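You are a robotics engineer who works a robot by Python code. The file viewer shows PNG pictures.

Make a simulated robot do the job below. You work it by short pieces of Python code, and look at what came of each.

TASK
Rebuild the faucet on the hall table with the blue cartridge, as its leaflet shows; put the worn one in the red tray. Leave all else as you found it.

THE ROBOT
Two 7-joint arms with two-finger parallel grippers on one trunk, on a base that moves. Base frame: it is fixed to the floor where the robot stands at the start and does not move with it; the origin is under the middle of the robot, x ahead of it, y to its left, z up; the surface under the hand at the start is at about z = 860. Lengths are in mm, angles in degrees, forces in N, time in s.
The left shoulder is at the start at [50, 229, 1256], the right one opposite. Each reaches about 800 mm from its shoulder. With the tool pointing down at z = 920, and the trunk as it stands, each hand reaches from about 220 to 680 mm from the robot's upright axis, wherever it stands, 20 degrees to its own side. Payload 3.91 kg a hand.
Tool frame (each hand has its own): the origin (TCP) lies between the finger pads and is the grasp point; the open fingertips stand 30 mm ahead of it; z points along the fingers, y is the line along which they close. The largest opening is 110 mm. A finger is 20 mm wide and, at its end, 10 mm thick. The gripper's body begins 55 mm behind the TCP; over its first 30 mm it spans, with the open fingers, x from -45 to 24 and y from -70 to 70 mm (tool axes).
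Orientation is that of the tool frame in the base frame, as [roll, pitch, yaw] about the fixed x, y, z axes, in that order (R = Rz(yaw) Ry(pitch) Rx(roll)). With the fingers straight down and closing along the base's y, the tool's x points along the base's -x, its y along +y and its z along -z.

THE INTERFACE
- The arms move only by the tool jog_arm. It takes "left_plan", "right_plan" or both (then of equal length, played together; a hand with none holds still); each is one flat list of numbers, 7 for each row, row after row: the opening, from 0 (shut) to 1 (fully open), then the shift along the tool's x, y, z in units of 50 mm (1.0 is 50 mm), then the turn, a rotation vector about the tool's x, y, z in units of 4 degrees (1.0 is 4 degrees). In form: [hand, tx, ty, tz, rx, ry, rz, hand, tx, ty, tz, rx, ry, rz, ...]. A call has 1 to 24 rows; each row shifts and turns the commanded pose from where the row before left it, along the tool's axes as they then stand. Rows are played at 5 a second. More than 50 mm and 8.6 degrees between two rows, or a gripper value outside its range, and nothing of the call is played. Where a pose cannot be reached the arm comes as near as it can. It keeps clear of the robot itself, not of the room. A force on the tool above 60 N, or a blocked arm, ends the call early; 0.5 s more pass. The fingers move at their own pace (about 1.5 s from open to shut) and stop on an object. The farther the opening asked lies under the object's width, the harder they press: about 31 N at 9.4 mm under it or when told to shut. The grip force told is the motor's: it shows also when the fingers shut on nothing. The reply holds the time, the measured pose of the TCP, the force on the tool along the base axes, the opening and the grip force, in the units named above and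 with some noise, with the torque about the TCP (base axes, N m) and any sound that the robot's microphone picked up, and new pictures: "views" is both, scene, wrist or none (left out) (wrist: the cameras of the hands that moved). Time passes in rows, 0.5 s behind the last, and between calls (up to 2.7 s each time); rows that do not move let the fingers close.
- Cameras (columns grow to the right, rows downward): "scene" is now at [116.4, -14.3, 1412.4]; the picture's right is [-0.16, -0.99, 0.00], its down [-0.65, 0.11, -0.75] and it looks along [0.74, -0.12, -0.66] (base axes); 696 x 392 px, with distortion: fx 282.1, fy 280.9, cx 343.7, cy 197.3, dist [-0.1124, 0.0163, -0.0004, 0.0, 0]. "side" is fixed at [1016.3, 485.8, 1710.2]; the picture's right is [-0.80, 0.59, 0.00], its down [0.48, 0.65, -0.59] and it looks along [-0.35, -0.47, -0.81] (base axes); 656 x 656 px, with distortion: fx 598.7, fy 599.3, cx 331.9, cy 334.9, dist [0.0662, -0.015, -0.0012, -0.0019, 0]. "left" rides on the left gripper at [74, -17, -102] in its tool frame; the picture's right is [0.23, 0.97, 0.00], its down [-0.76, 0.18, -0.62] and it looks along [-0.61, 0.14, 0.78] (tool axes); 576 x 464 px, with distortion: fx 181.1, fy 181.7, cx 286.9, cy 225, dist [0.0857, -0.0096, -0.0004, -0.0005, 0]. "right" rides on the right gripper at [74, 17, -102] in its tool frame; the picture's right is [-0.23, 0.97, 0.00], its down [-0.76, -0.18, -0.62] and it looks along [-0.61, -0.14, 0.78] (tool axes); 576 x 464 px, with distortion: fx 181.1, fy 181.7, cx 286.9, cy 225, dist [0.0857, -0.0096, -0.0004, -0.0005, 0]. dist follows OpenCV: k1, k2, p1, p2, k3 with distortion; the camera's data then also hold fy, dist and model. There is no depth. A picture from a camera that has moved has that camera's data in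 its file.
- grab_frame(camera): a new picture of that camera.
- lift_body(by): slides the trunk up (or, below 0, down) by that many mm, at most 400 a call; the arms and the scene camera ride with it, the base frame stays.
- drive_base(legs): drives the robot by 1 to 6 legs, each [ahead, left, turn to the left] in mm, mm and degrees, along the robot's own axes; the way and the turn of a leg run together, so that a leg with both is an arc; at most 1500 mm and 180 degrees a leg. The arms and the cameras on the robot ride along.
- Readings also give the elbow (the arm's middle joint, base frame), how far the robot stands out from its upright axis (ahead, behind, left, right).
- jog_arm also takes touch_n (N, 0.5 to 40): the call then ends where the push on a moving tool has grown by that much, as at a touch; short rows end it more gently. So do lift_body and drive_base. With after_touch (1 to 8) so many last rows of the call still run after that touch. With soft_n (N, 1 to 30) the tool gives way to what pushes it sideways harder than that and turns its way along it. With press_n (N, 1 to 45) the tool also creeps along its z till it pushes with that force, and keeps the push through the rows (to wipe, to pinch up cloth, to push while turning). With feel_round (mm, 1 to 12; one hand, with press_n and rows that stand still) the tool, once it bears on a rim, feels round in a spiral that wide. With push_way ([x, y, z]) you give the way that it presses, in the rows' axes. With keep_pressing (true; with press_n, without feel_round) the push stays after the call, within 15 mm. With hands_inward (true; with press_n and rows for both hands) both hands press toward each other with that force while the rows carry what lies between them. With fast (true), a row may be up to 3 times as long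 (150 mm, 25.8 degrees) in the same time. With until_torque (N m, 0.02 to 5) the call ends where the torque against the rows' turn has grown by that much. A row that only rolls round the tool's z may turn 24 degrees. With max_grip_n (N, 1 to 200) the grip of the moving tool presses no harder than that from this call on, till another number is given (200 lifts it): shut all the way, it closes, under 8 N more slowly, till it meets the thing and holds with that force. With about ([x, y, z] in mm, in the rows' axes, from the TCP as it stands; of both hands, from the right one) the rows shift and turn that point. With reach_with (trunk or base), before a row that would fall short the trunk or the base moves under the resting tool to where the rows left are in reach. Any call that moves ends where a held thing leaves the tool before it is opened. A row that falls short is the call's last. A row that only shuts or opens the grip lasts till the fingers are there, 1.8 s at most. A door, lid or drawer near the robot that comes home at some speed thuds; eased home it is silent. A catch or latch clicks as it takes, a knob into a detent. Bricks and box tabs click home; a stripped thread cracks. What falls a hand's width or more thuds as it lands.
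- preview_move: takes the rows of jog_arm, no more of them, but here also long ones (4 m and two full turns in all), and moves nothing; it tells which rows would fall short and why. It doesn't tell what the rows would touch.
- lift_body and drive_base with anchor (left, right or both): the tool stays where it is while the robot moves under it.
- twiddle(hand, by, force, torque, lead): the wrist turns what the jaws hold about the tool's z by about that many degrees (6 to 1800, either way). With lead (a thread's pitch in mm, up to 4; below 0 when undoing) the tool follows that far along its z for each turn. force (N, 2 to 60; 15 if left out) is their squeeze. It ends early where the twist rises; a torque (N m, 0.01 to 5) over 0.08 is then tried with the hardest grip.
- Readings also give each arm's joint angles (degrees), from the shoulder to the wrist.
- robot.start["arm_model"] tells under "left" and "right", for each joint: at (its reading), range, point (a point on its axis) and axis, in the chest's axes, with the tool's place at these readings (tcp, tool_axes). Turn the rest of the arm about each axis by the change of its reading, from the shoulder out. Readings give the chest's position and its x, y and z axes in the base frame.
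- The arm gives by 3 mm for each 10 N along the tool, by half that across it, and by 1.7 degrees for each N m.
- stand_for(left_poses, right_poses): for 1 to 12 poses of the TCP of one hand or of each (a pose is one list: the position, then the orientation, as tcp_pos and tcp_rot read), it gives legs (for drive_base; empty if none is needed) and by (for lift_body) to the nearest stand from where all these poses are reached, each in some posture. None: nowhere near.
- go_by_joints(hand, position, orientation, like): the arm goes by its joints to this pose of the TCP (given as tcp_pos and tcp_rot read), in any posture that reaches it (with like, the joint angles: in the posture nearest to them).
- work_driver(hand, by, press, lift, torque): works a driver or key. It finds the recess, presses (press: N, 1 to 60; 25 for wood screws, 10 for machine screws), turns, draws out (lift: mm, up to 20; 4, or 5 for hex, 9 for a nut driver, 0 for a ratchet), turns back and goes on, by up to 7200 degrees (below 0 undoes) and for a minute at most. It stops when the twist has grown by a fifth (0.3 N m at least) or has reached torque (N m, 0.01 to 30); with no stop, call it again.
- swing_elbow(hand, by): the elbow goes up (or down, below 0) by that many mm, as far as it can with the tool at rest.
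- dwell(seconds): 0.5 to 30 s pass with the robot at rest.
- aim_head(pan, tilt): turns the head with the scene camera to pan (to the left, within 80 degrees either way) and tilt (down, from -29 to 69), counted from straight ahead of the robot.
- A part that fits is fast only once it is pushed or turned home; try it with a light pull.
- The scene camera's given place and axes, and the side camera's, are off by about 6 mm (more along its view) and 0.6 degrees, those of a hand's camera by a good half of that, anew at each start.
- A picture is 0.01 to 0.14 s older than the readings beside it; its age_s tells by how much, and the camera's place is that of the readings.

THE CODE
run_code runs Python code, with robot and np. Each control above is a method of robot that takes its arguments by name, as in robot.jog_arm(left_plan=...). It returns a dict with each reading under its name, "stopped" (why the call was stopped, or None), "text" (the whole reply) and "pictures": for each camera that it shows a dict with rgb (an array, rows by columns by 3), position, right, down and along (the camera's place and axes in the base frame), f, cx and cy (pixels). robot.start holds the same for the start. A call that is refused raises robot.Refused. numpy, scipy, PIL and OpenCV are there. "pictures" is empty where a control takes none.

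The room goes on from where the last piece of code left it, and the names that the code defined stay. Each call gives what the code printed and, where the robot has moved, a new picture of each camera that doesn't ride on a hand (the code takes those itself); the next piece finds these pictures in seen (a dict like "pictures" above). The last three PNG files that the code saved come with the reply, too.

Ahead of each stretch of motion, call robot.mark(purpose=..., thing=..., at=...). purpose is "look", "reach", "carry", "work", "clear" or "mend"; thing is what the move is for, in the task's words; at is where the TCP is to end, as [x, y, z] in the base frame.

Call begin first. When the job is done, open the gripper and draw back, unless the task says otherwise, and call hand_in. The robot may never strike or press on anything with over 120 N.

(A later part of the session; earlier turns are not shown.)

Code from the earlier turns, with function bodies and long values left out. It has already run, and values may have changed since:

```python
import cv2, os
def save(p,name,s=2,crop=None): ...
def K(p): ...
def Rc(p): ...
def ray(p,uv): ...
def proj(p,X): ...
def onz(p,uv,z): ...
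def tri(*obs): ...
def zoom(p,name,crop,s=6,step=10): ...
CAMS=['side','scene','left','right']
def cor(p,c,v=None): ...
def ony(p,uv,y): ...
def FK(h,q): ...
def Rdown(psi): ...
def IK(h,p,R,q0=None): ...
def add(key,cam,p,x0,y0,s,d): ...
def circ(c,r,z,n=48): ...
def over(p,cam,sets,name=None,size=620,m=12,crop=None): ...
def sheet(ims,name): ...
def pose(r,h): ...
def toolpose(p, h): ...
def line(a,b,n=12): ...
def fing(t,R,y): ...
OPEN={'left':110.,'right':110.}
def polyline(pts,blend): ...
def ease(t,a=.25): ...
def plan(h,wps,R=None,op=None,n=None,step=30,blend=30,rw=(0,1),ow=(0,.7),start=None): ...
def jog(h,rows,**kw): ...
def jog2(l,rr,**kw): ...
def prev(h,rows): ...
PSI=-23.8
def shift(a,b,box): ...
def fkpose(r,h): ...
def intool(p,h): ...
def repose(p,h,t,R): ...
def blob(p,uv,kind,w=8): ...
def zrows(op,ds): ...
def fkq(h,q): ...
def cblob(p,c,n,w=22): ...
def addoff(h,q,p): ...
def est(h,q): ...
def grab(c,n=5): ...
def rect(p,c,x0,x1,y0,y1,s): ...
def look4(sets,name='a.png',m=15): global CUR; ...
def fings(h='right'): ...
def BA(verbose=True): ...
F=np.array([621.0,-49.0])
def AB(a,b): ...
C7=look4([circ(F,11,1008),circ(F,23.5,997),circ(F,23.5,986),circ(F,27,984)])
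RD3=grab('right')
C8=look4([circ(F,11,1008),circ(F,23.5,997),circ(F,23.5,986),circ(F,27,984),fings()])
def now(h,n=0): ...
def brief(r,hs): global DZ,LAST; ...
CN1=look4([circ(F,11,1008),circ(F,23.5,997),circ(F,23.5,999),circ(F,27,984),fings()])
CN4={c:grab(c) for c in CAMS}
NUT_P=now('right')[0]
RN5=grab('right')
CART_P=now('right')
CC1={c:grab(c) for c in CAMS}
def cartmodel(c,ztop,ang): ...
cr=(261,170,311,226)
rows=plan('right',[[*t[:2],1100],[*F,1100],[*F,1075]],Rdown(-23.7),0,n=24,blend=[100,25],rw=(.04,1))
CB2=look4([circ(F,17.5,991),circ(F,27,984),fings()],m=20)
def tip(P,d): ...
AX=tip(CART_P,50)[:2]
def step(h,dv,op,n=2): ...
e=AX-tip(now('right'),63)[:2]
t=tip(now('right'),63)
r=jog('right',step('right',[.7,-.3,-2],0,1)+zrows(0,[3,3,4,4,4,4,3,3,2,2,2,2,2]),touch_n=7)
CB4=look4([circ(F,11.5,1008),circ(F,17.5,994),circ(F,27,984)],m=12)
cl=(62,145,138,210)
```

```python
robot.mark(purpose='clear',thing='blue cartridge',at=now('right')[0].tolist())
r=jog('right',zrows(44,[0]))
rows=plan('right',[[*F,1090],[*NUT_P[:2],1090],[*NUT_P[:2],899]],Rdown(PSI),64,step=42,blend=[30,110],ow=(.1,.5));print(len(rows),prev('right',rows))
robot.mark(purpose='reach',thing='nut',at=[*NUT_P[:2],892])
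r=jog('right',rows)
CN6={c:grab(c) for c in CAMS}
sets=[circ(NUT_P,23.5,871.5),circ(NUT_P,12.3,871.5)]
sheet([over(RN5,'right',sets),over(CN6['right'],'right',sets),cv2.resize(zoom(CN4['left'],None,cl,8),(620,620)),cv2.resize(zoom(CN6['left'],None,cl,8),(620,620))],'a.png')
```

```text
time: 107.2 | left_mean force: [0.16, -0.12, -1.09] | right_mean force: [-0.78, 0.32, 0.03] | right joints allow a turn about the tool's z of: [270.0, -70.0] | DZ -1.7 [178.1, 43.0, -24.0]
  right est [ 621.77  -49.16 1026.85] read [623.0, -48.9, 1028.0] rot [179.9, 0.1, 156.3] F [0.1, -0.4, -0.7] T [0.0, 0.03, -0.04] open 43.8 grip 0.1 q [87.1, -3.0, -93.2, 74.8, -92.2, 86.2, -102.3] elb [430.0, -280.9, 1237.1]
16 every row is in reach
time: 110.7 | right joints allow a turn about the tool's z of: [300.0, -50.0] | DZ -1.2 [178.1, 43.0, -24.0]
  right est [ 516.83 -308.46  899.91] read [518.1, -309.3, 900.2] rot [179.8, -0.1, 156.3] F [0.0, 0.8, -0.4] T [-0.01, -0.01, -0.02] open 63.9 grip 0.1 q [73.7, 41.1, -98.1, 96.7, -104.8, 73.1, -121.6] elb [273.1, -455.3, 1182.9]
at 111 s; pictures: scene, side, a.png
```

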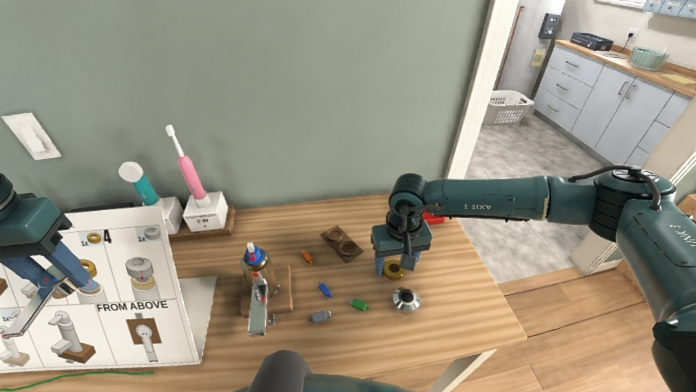

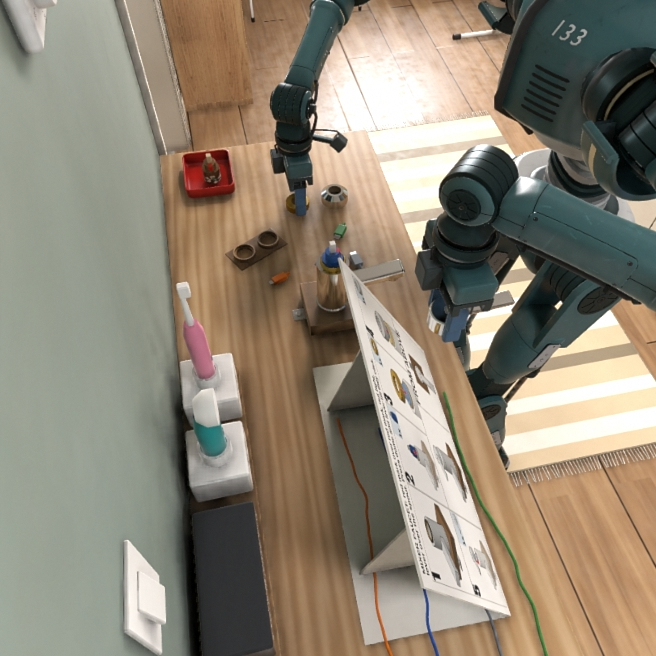

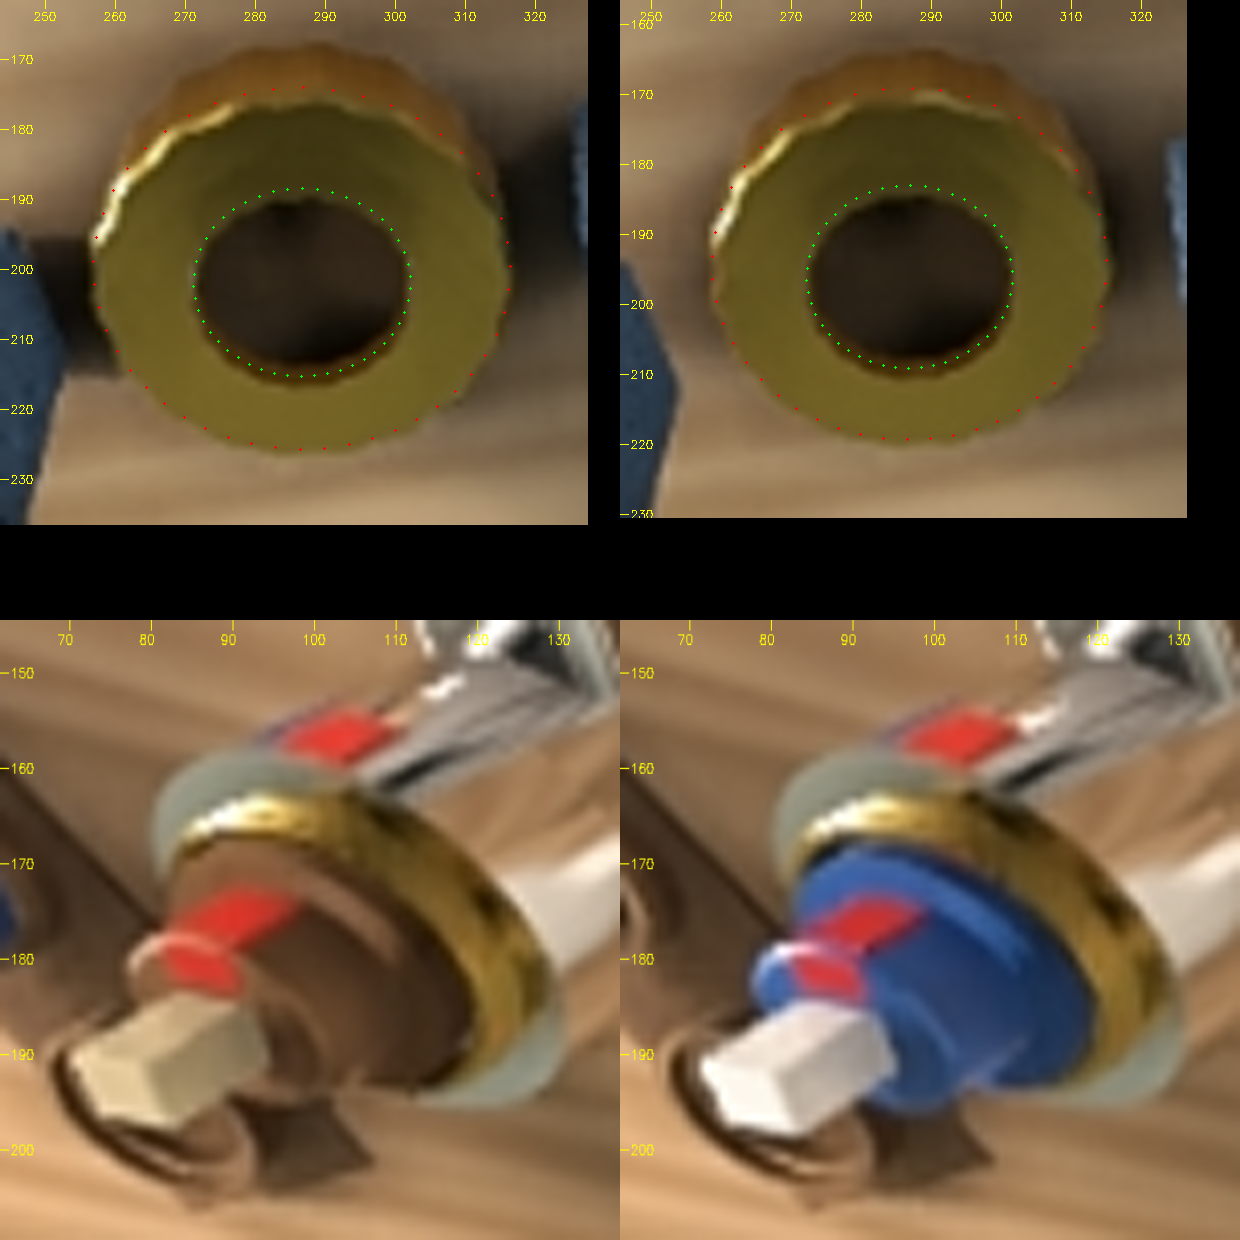

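```python
robot.mark(purpose='reach',thing='nut',at=[518.2,-308.9,892])
r=jog('right',plan('right',[[518.2,-308.9,892]],Rdown(PSI),54,n=2,ow=(0,1))+zrows(0,[0]));ZN=now('right')[0][2]
assert abs(r['right_opening']-47.5)<1.5
t,R=now('right')
rows=plan('right',[[*t[:2],1090],[*F,1090],[*F,1066]],Rdown(26),0,step=40,blend=[110,25],rw=(.15,.85));print(len(rows),prev('right',rows))
robot.mark(purpose='carry',thing='nut',at=[*F,1023])
r=jog('right',rows)
t=tip(now('right'),ZN-871.5);print(t)
CN7=look4([circ(F,11.5,1008),circ(t,23.5,t[2]),circ(t,12.3,t[2]),circ(F,27,984)],m=8)
```

```text
time: 112.2 | right joints allow a turn about the tool's z of: [300.0, -50.0] | DZ -1.2 [178.1, 43.0, -24.0]
  right est [ 517.28 -308.55  890.11] read [517.4, -308.7, 890.4] rot [179.8, -0.1, 156.3] F [-0.3, -1.0, 0.1] T [-0.01, -0.02, -0.02] open 47.5 grip 30.9 q [72.7, 40.6, -98.4, 95.6, -105.5, 72.1, -121.8] elb [272.7, -457.1, 1179.7]
16 every row is in reach
time: 115.9 | right joints allow a turn about the tool's z of: [320.0, -20.0] | DZ 0.1 [178.1, 43.0, -24.0]
  right est [ 624.35  -47.5  1066.2 ] read [623.9, -48.4, 1067.9] rot [-179.9, 0.3, -154.0] F [0.2, 0.0, -0.7] T [0.0, -0.03, -0.01] open 47.5 grip 30.5 q [89.9, -3.4, -89.7, 74.3, -90.4, 90.1, -152.1] elb [425.8, -277.7, 1254.7]
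[ 624.44  -47.5  1047.58]
at 116 s; pictures: scene, side, a.png
```

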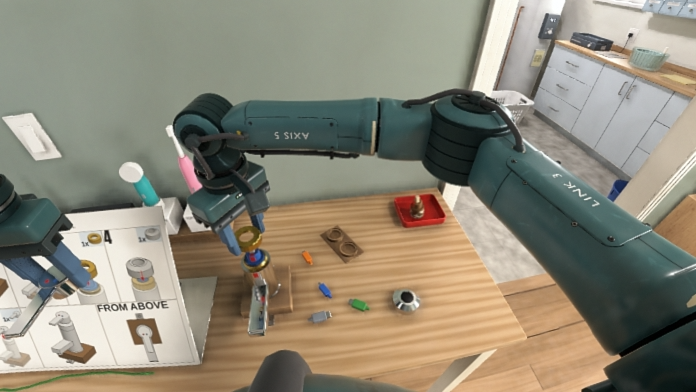

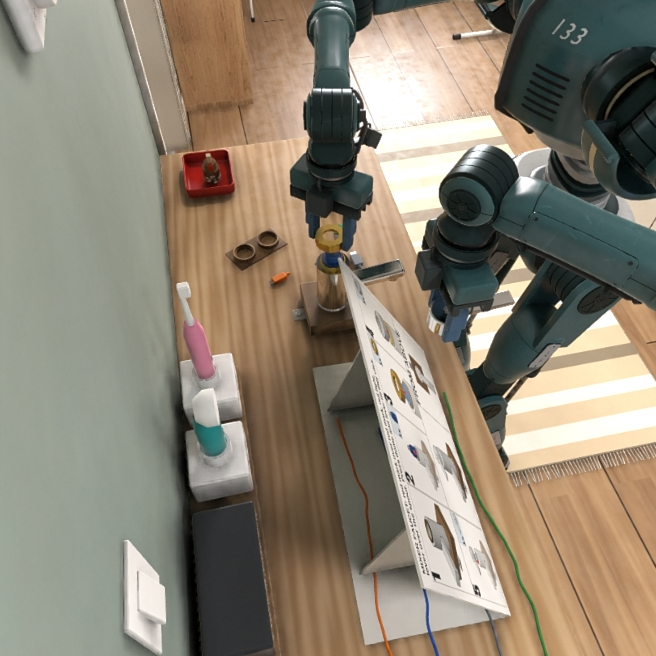

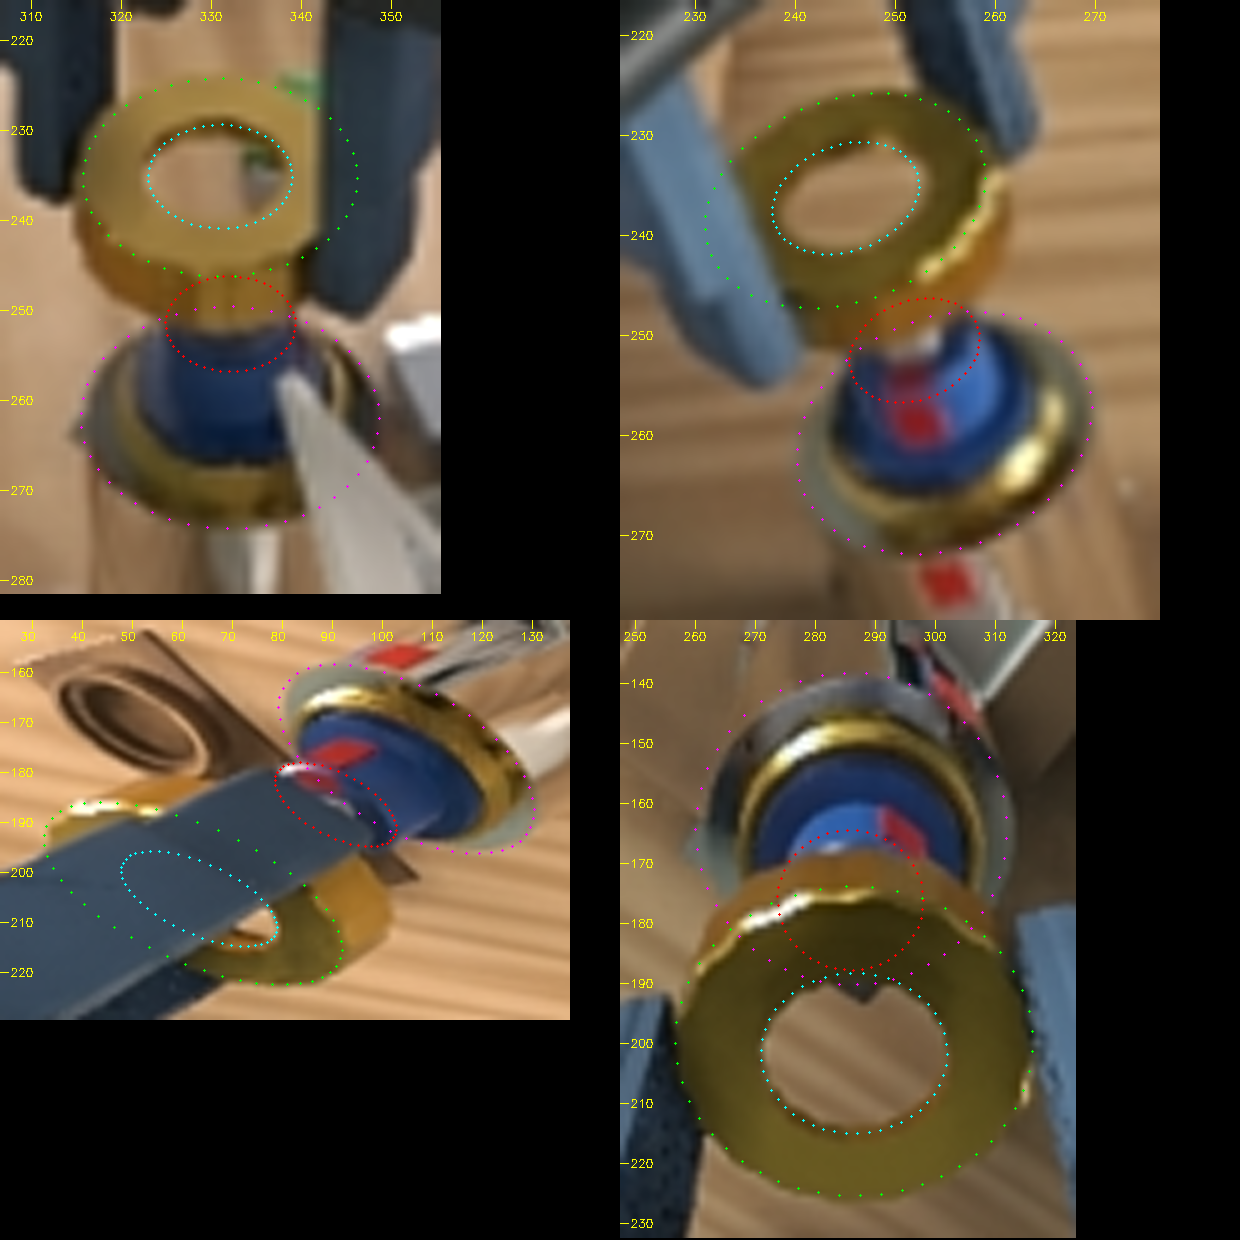

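```python
AXN=np.array([621.2,-48.6])
e=AXN-tip(now('right'),22)[:2]
r=jog('right',step('right',[*e,-12],0,1)+zrows(0,[13,9]))
t=tip(now('right'),ZN-871.5);print(t)
CN8=look4([circ(F,11.5,1008),circ(t,23.5,t[2]),circ(t,12.3,t[2]),circ(F,27,984)],m=8)
```

```text
time: 116.9 | right joints allow a turn about the tool's z of: [320.0, -20.0] | DZ 0.1 [178.1, 43.0, -24.0]
  right est [ 619.01  -49.2  1031.94] read [620.1, -49.7, 1032.2] rot [-179.9, 0.3, -154.0] F [0.1, 0.2, 1.1] T [0.05, -0.01, -0.01] open 47.5 grip 30.9 q [86.8, -2.6, -92.2, 75.7, -92.7, 87.1, -151.4] elb [428.8, -283.9, 1237.2]
[ 619.06  -49.19 1013.33]
at 117 s; pictures: scene, side, a.png
```

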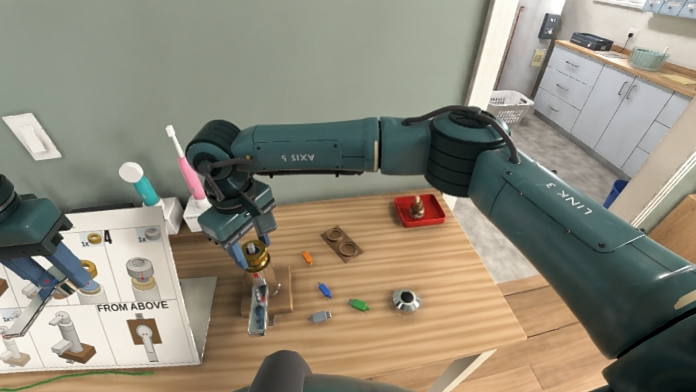

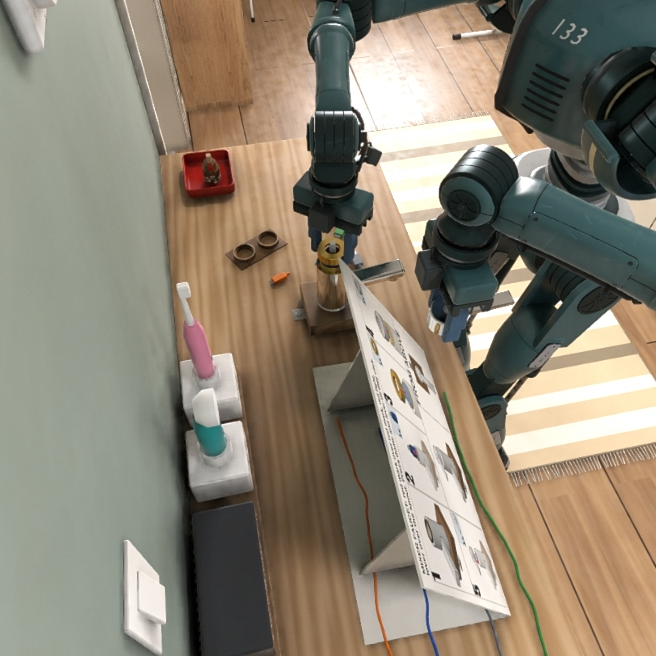

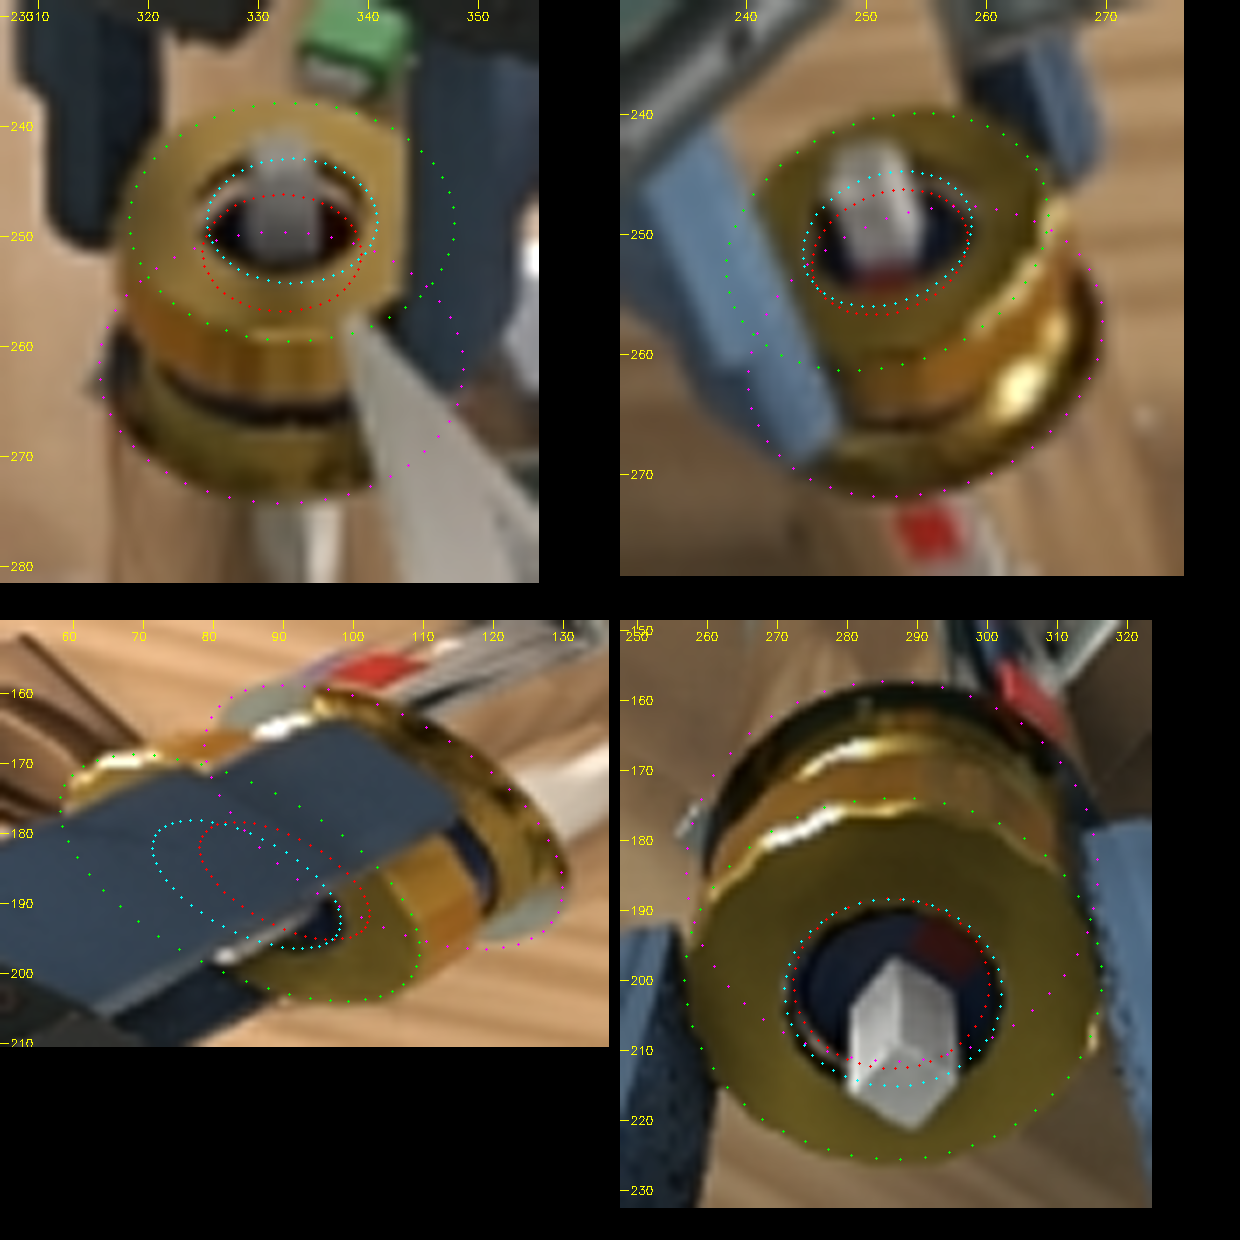

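```python
r=jog('right',step('right',[.8,.6,-1],0,1)+zrows(0,[2]*8),touch_n=4)
t=tip(now('right'),ZN-871.5);print(t)
CN9=look4([circ(F,11.5,1008),circ(t,23.5,t[2]),circ(t,12.3,t[2]),circ(F,27,984)],m=8)
```

```text
time: 118.8 | right joints allow a turn about the tool's z of: [320.0, -20.0] | stopped in row 7 (right hand): the force on the tool changed by as much as was asked; the commanded pose now lies on the row's line, as far along as the tool got | DZ 0.1 [178.1, 43.0, -24.0]
  right est [ 619.03  -48.44 1022.18] read [620.1, -49.4, 1022.9] rot [180.0, 0.4, -154.0] F [2.0, 2.5, 0.6] T [0.06, -0.05, -0.01] open 47.5 grip 30.8 q [85.9, -2.7, -92.9, 75.5, -93.4, 86.1, -151.4] elb [430.7, -281.6, 1231.6]
[ 619.1   -48.39 1003.56]
at 119 s; pictures: scene, side, a.png
```

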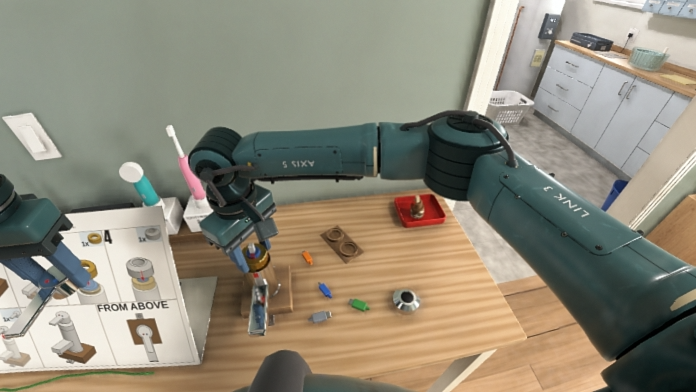

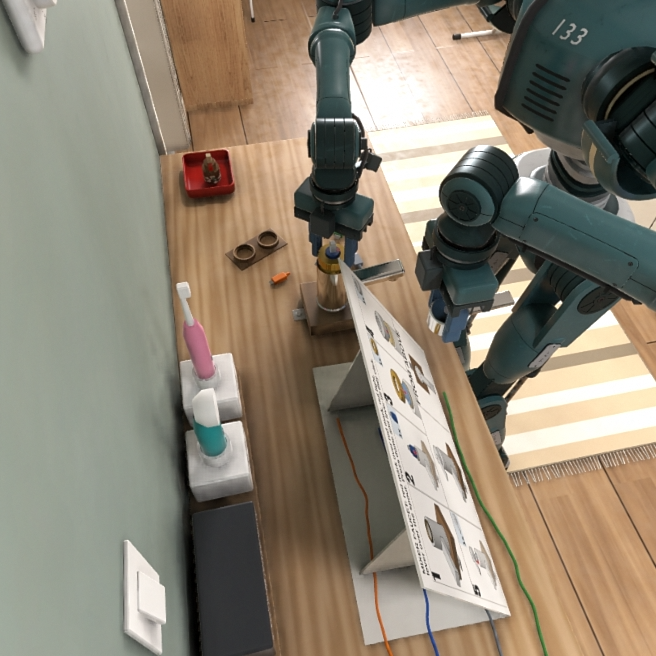

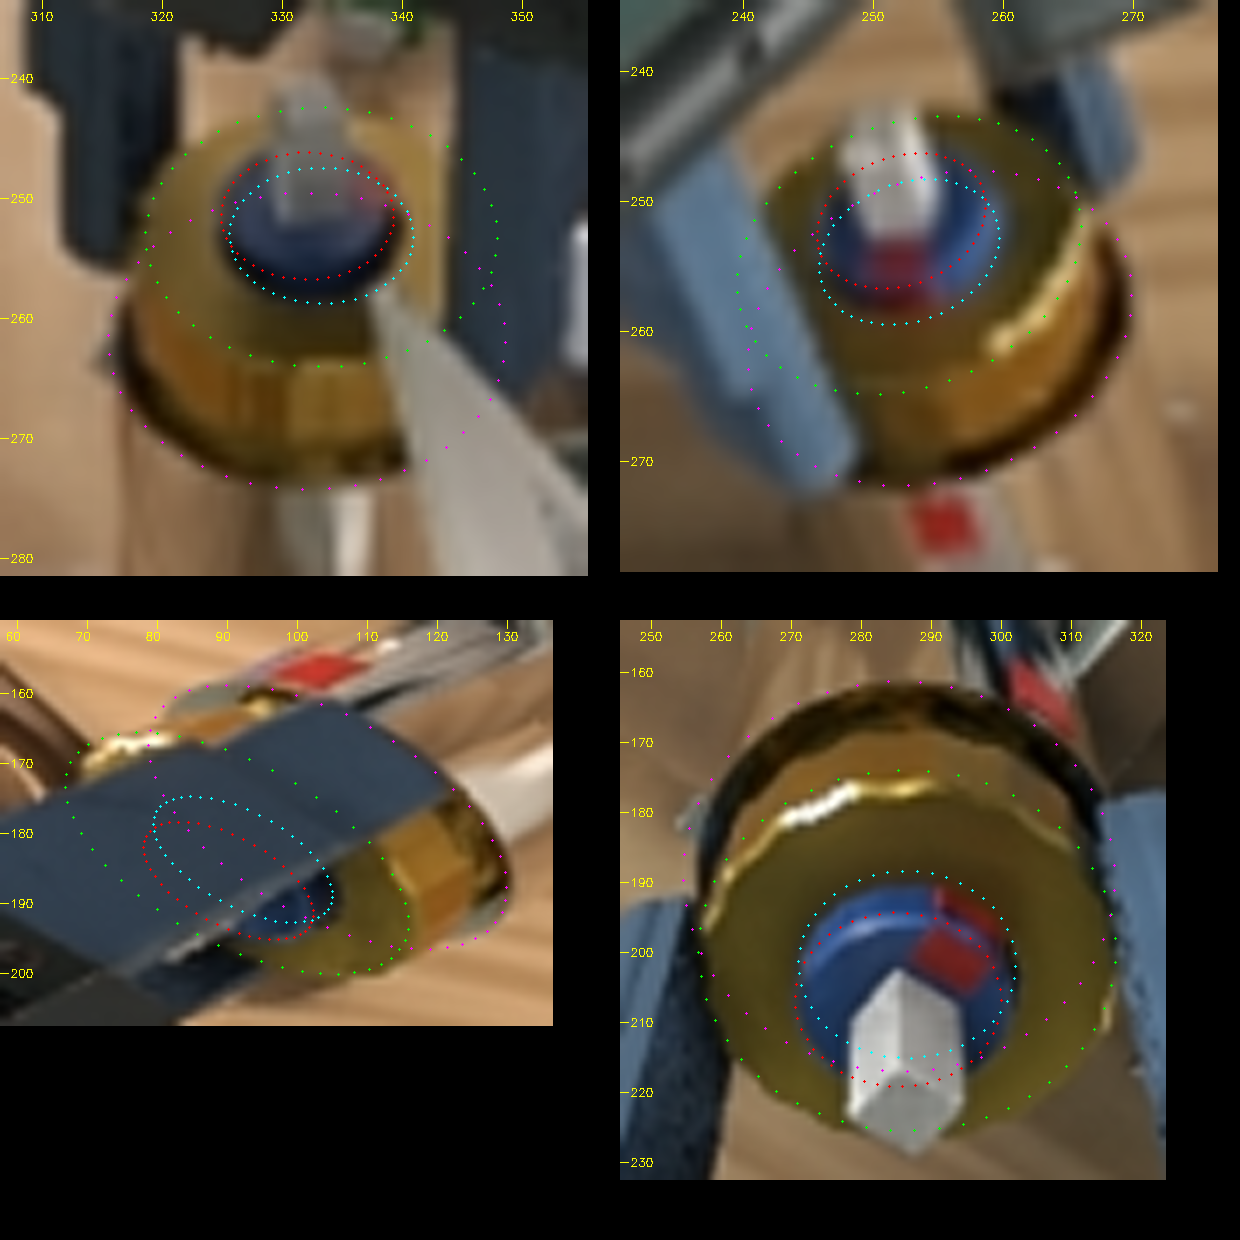

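```python
robot.mark(purpose='work',thing='nut',at=[*F,1017])
rows=step('right',[1.0,.4,-.5],0,1)+[[0,0,0,0,0,0,a/4] for a in(4,8,12,14,14,14,14)]
r=jog('right',rows,press_n=6,until_torque=.4)
t=tip(now('right'),ZN-871.5);print(t)
CN10=look4([circ(F,11.5,1008),circ(F,23.5,997),circ(F,23.5,1002),circ(F,27,984)],m=8)
```

```text
time: 120.9 | right joints allow a turn about the tool's z of: [240.0, -100.0] | DZ 0.2 [178.1, 43.0, -24.0]
  right est [ 620.08  -47.44 1021.42] read [620.8, -47.0, 1021.9] rot [179.9, 0.1, 126.1] F [-2.6, 3.5, 4.9] T [-0.01, 0.04, 0.02] open 47.5 grip 30.9 q [85.0, -3.1, -91.9, 74.8, -94.4, 87.1, -72.0] elb [429.6, -279.1, 1229.2]
[ 620.09  -47.44 1002.8 ]
at 121 s; pictures: scene, side, a.png
```

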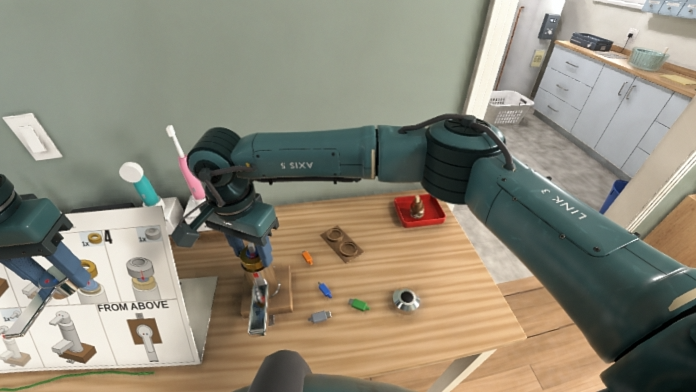

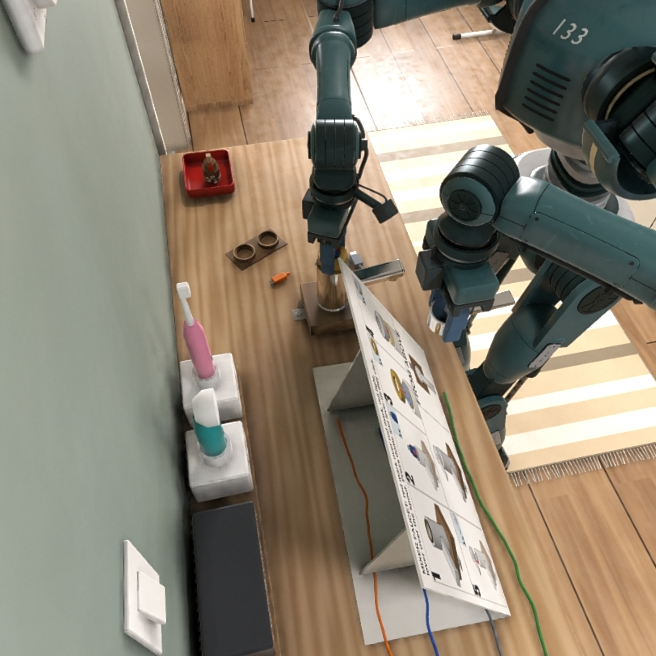

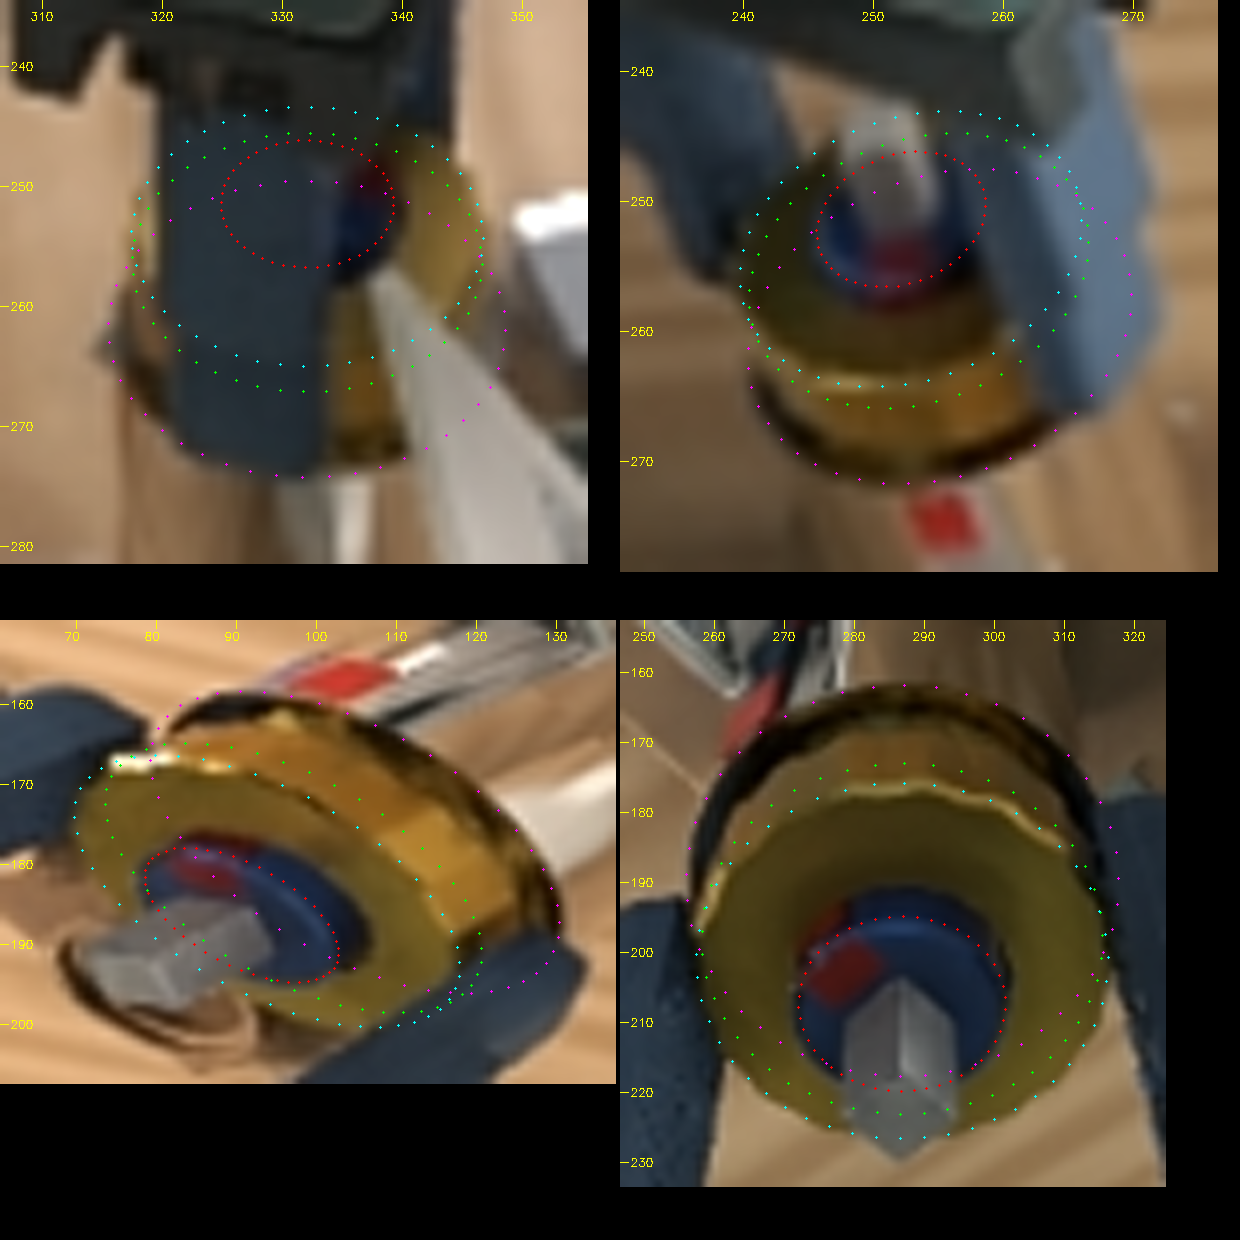

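```python
robot.mark(purpose='work',thing='nut',at=[*F,1017])
r=robot.twiddle(hand='right',by=1300,force=30,torque=0.9,lead=1.3);brief(r,['right']);OPEN['right']=r['right_opening']
CN11=look4([circ(F,11.5,1008),circ(F,23.5,997),circ(F,27,984),fings()],m=8)
sheet([zoom(C8['left'],None,cl,8),zoom(CN11['left'],None,cl,8)],'b.png')
for box in[(72,161,100,172),(100,160,128,180),(96,152,112,160),(215,100,280,170)]: print(shift(C8['left'],CN11['left'],box))
```

```text
time: 167.7 | left_mean force: [0.25, 0.02, -1.25] | right_mean force: [-0.36, -0.04, 0.18] | fingers rolled: 1018.0 | strokes: 9 | stopped: it turns too hard, or the strokes slip, at about 0.76 N m | DZ 0.1 [178.1, 43.0, -24.0]
  right est [ 619.95  -47.71 1016.22] read [621.4, -48.9, 1017.7] rot [-179.9, 0.8, 53.4] F [-1.1, -0.1, 0.0] T [0.0, 0.0, -0.01] open 71.9 grip 0.0 q [86.4, -3.8, -94.7, 73.9, -92.2, 85.6, 0.6] elb [431.5, -275.8, 1235.4]
Traceback (most recent call last):
  File "code50", line 6, in <module>
    for box in[(72,161,100,172),(100,160,128,180),(96,152,112,160),(215,100,280,170)]: print(shift(C8['left'],CN11['left'],box))
                                                                                             ~~~~~^^^^^^^^^^^^^^^^^^^^^^^^^^^^^
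  File "code12", line 7, in shift
    return cv2.findTransformECC(g(a),g(b),np.eye(2,3,dtype=np.float32),cv2.MOTION_TRANSLATION)[1][:,2]
           ~~~~~~~~~~~~~~~~~~~~^^^^^^^^^^^^^^^^^^^^^^^^^^^^^^^^^^^^^^^^^^^^^^^^^^^^^^^^^^^^^^^
cv2.error: OpenCV(4.12.0) /io/opencv/modules/video/src/ecc.cpp:589: error: (-7:Iterations do not converge) The algorithm stopped before its convergence. The correlation is going to be minimized. Images may be uncorrelated or non-overlapped in function 'findTransformECC'
at 168 s; pictures: scene, side, a.png, b.png
```

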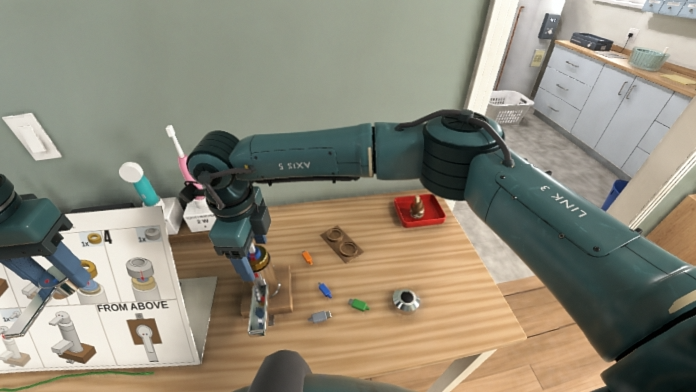

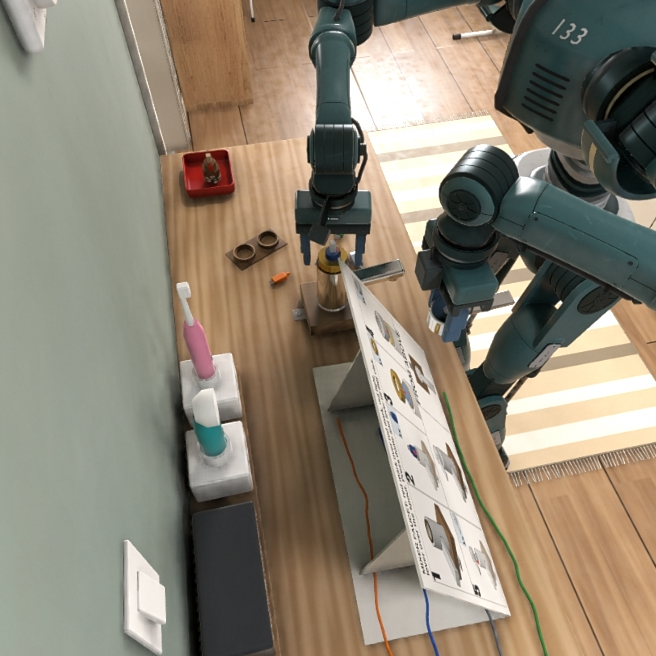

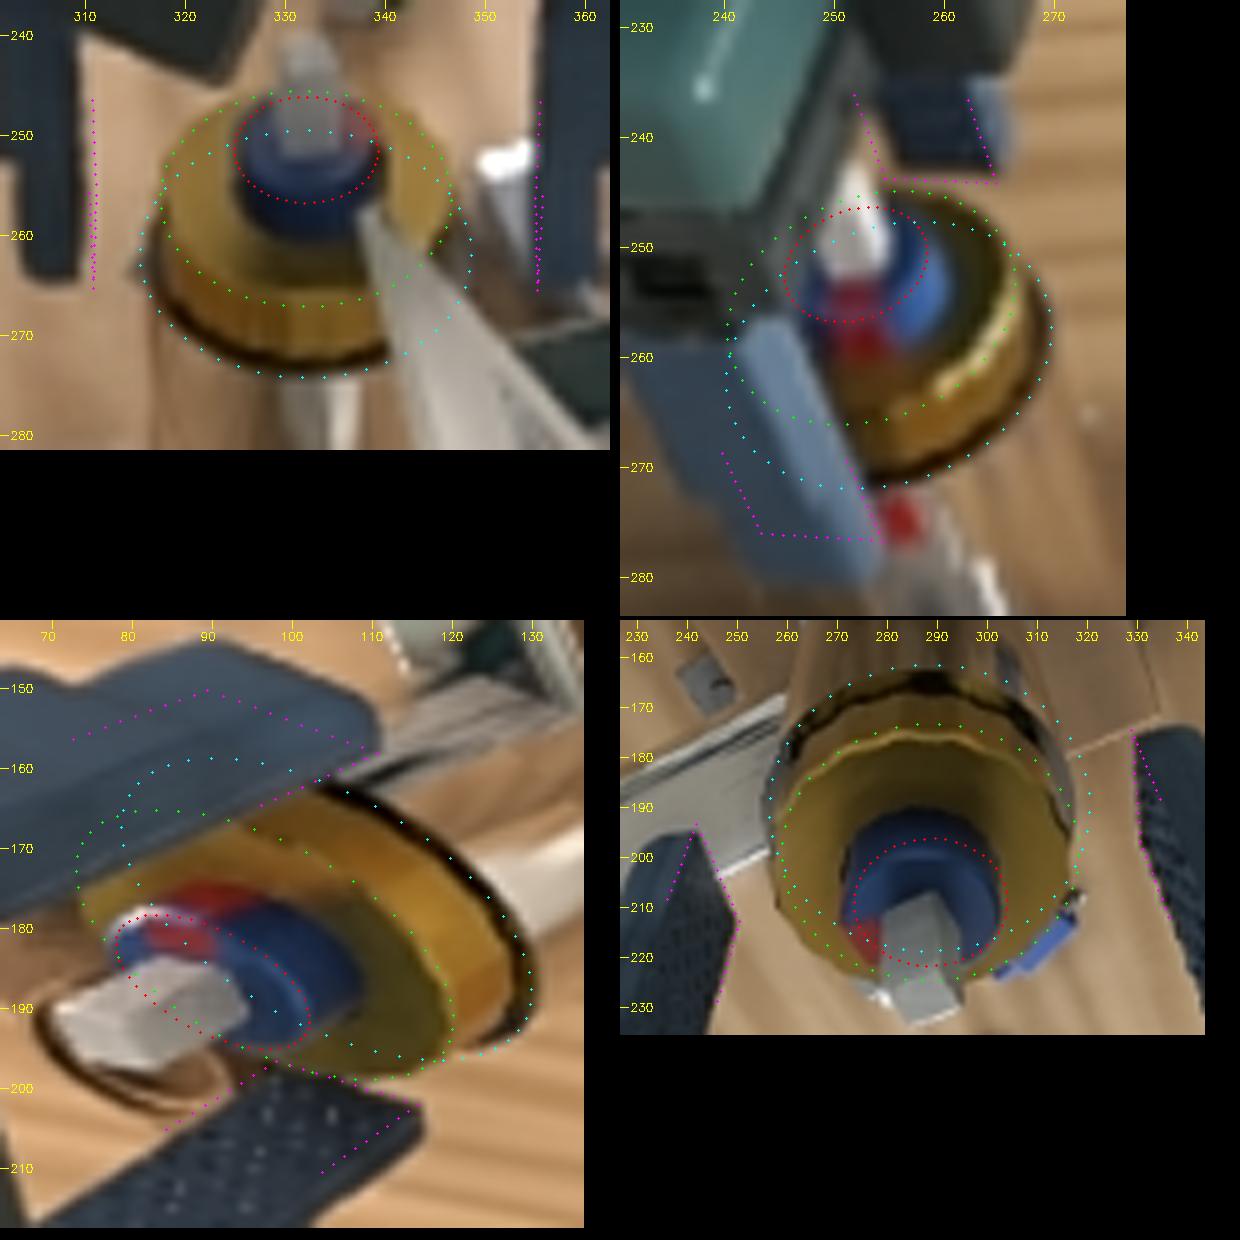

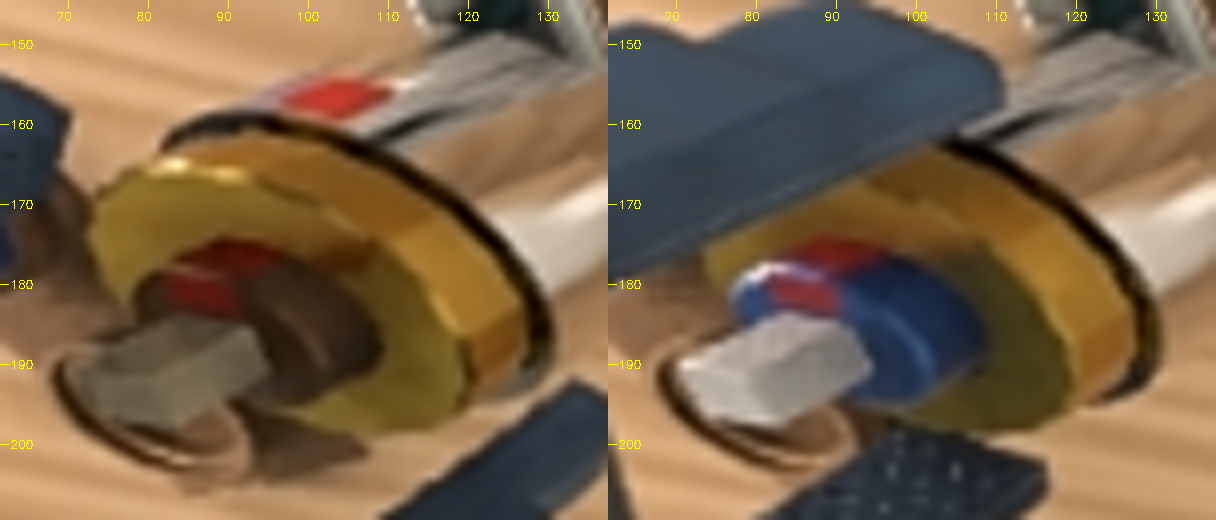

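```python
from scipy.ndimage import map_coordinates
def gap(p):
    out=[]
    for c in[(112,164.5),(118,168.5),(123,173.5),(126,178)]:
        s=np.linspace(-4,4,161);g=p['rgb'][...,0].astype(float);v=map_coordinates(g,[c[1]-s*.47,c[0]+s*.88],order=3)
        i=v.argmin();half=(v[i]+v[:15].mean())/2;j=np.nonzero(v[:i]>half)[0][-1];out.append(s[j]/.725)
    return np.array(out)
for n,p in(('orig',C8),('orig',C7),('one turn up',CN1),('now',CN11)): print(n,gap(p['left']),gap(p['left']).mean(),shift(C8['left'],p['left'],(400,150,520,250)))
```

```text
orig [-3.86 -3.72 -2.97 -2.28] -3.2068965517241383 [-0. -0.]
orig [-3.93 -3.86 -3.17 -2.41] -3.3448275862068964 [-0.07  0.08]
one turn up [-4.28 -4.55 -3.86 -3.38] -4.017241379310345 [ 0.05 -0.07]
now [-3.59 -3.79 -3.03 -2.21] -3.155172413793103 [-0.04  0.02]
at 168 s; pictures: none, as the robot has not moved
```

```python
t,R=now('right');DOME_P=np.array([446.0,-279.4,894.8])
rows=plan('right',[[*t[:2],1090],[*DOME_P[:2],1090],[*DOME_P[:2],903]],Rdown(PSI),72,n=18,blend=[30,120],rw=(.13,.92));print(np.abs(np.array(rows)[:,6]).max()*4,prev('right',rows))
robot.mark(purpose='reach',thing='dome',at=DOME_P.tolist())
r=jog('right',rows)
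CD4={c:grab(c) for c in CAMS}
sets=[circ(DOME_P,27,876.6),circ(DOME_P,12.8,885.5)]
sheet([over(RD3,'right',sets),over(CD4['right'],'right',sets),cv2.resize(zoom(C7['left'],None,cl,8),(620,620)),cv2.resize(zoom(CD4['left'],None,cl,8),(620,620))],'a.png')
```

```text
8.02876055006887 every row is in reach
time: 171.8 | right joints allow a turn about the tool's z of: [290.0, -60.0] | DZ 0.4 [178.1, 43.0, -24.0]
  right est [ 447.13 -281.09  902.5 ] read [447.1, -281.3, 902.7] rot [180.0, 0.0, 156.2] F [0.8, -0.9, -0.1] T [0.04, 0.03, -0.01] open 71.9 grip 0.0 q [73.7, 48.3, -102.5, 113.9, -110.8, 72.4, -110.0] elb [237.8, -472.3, 1188.3]
at 172 s; pictures: scene, side, a.png
```

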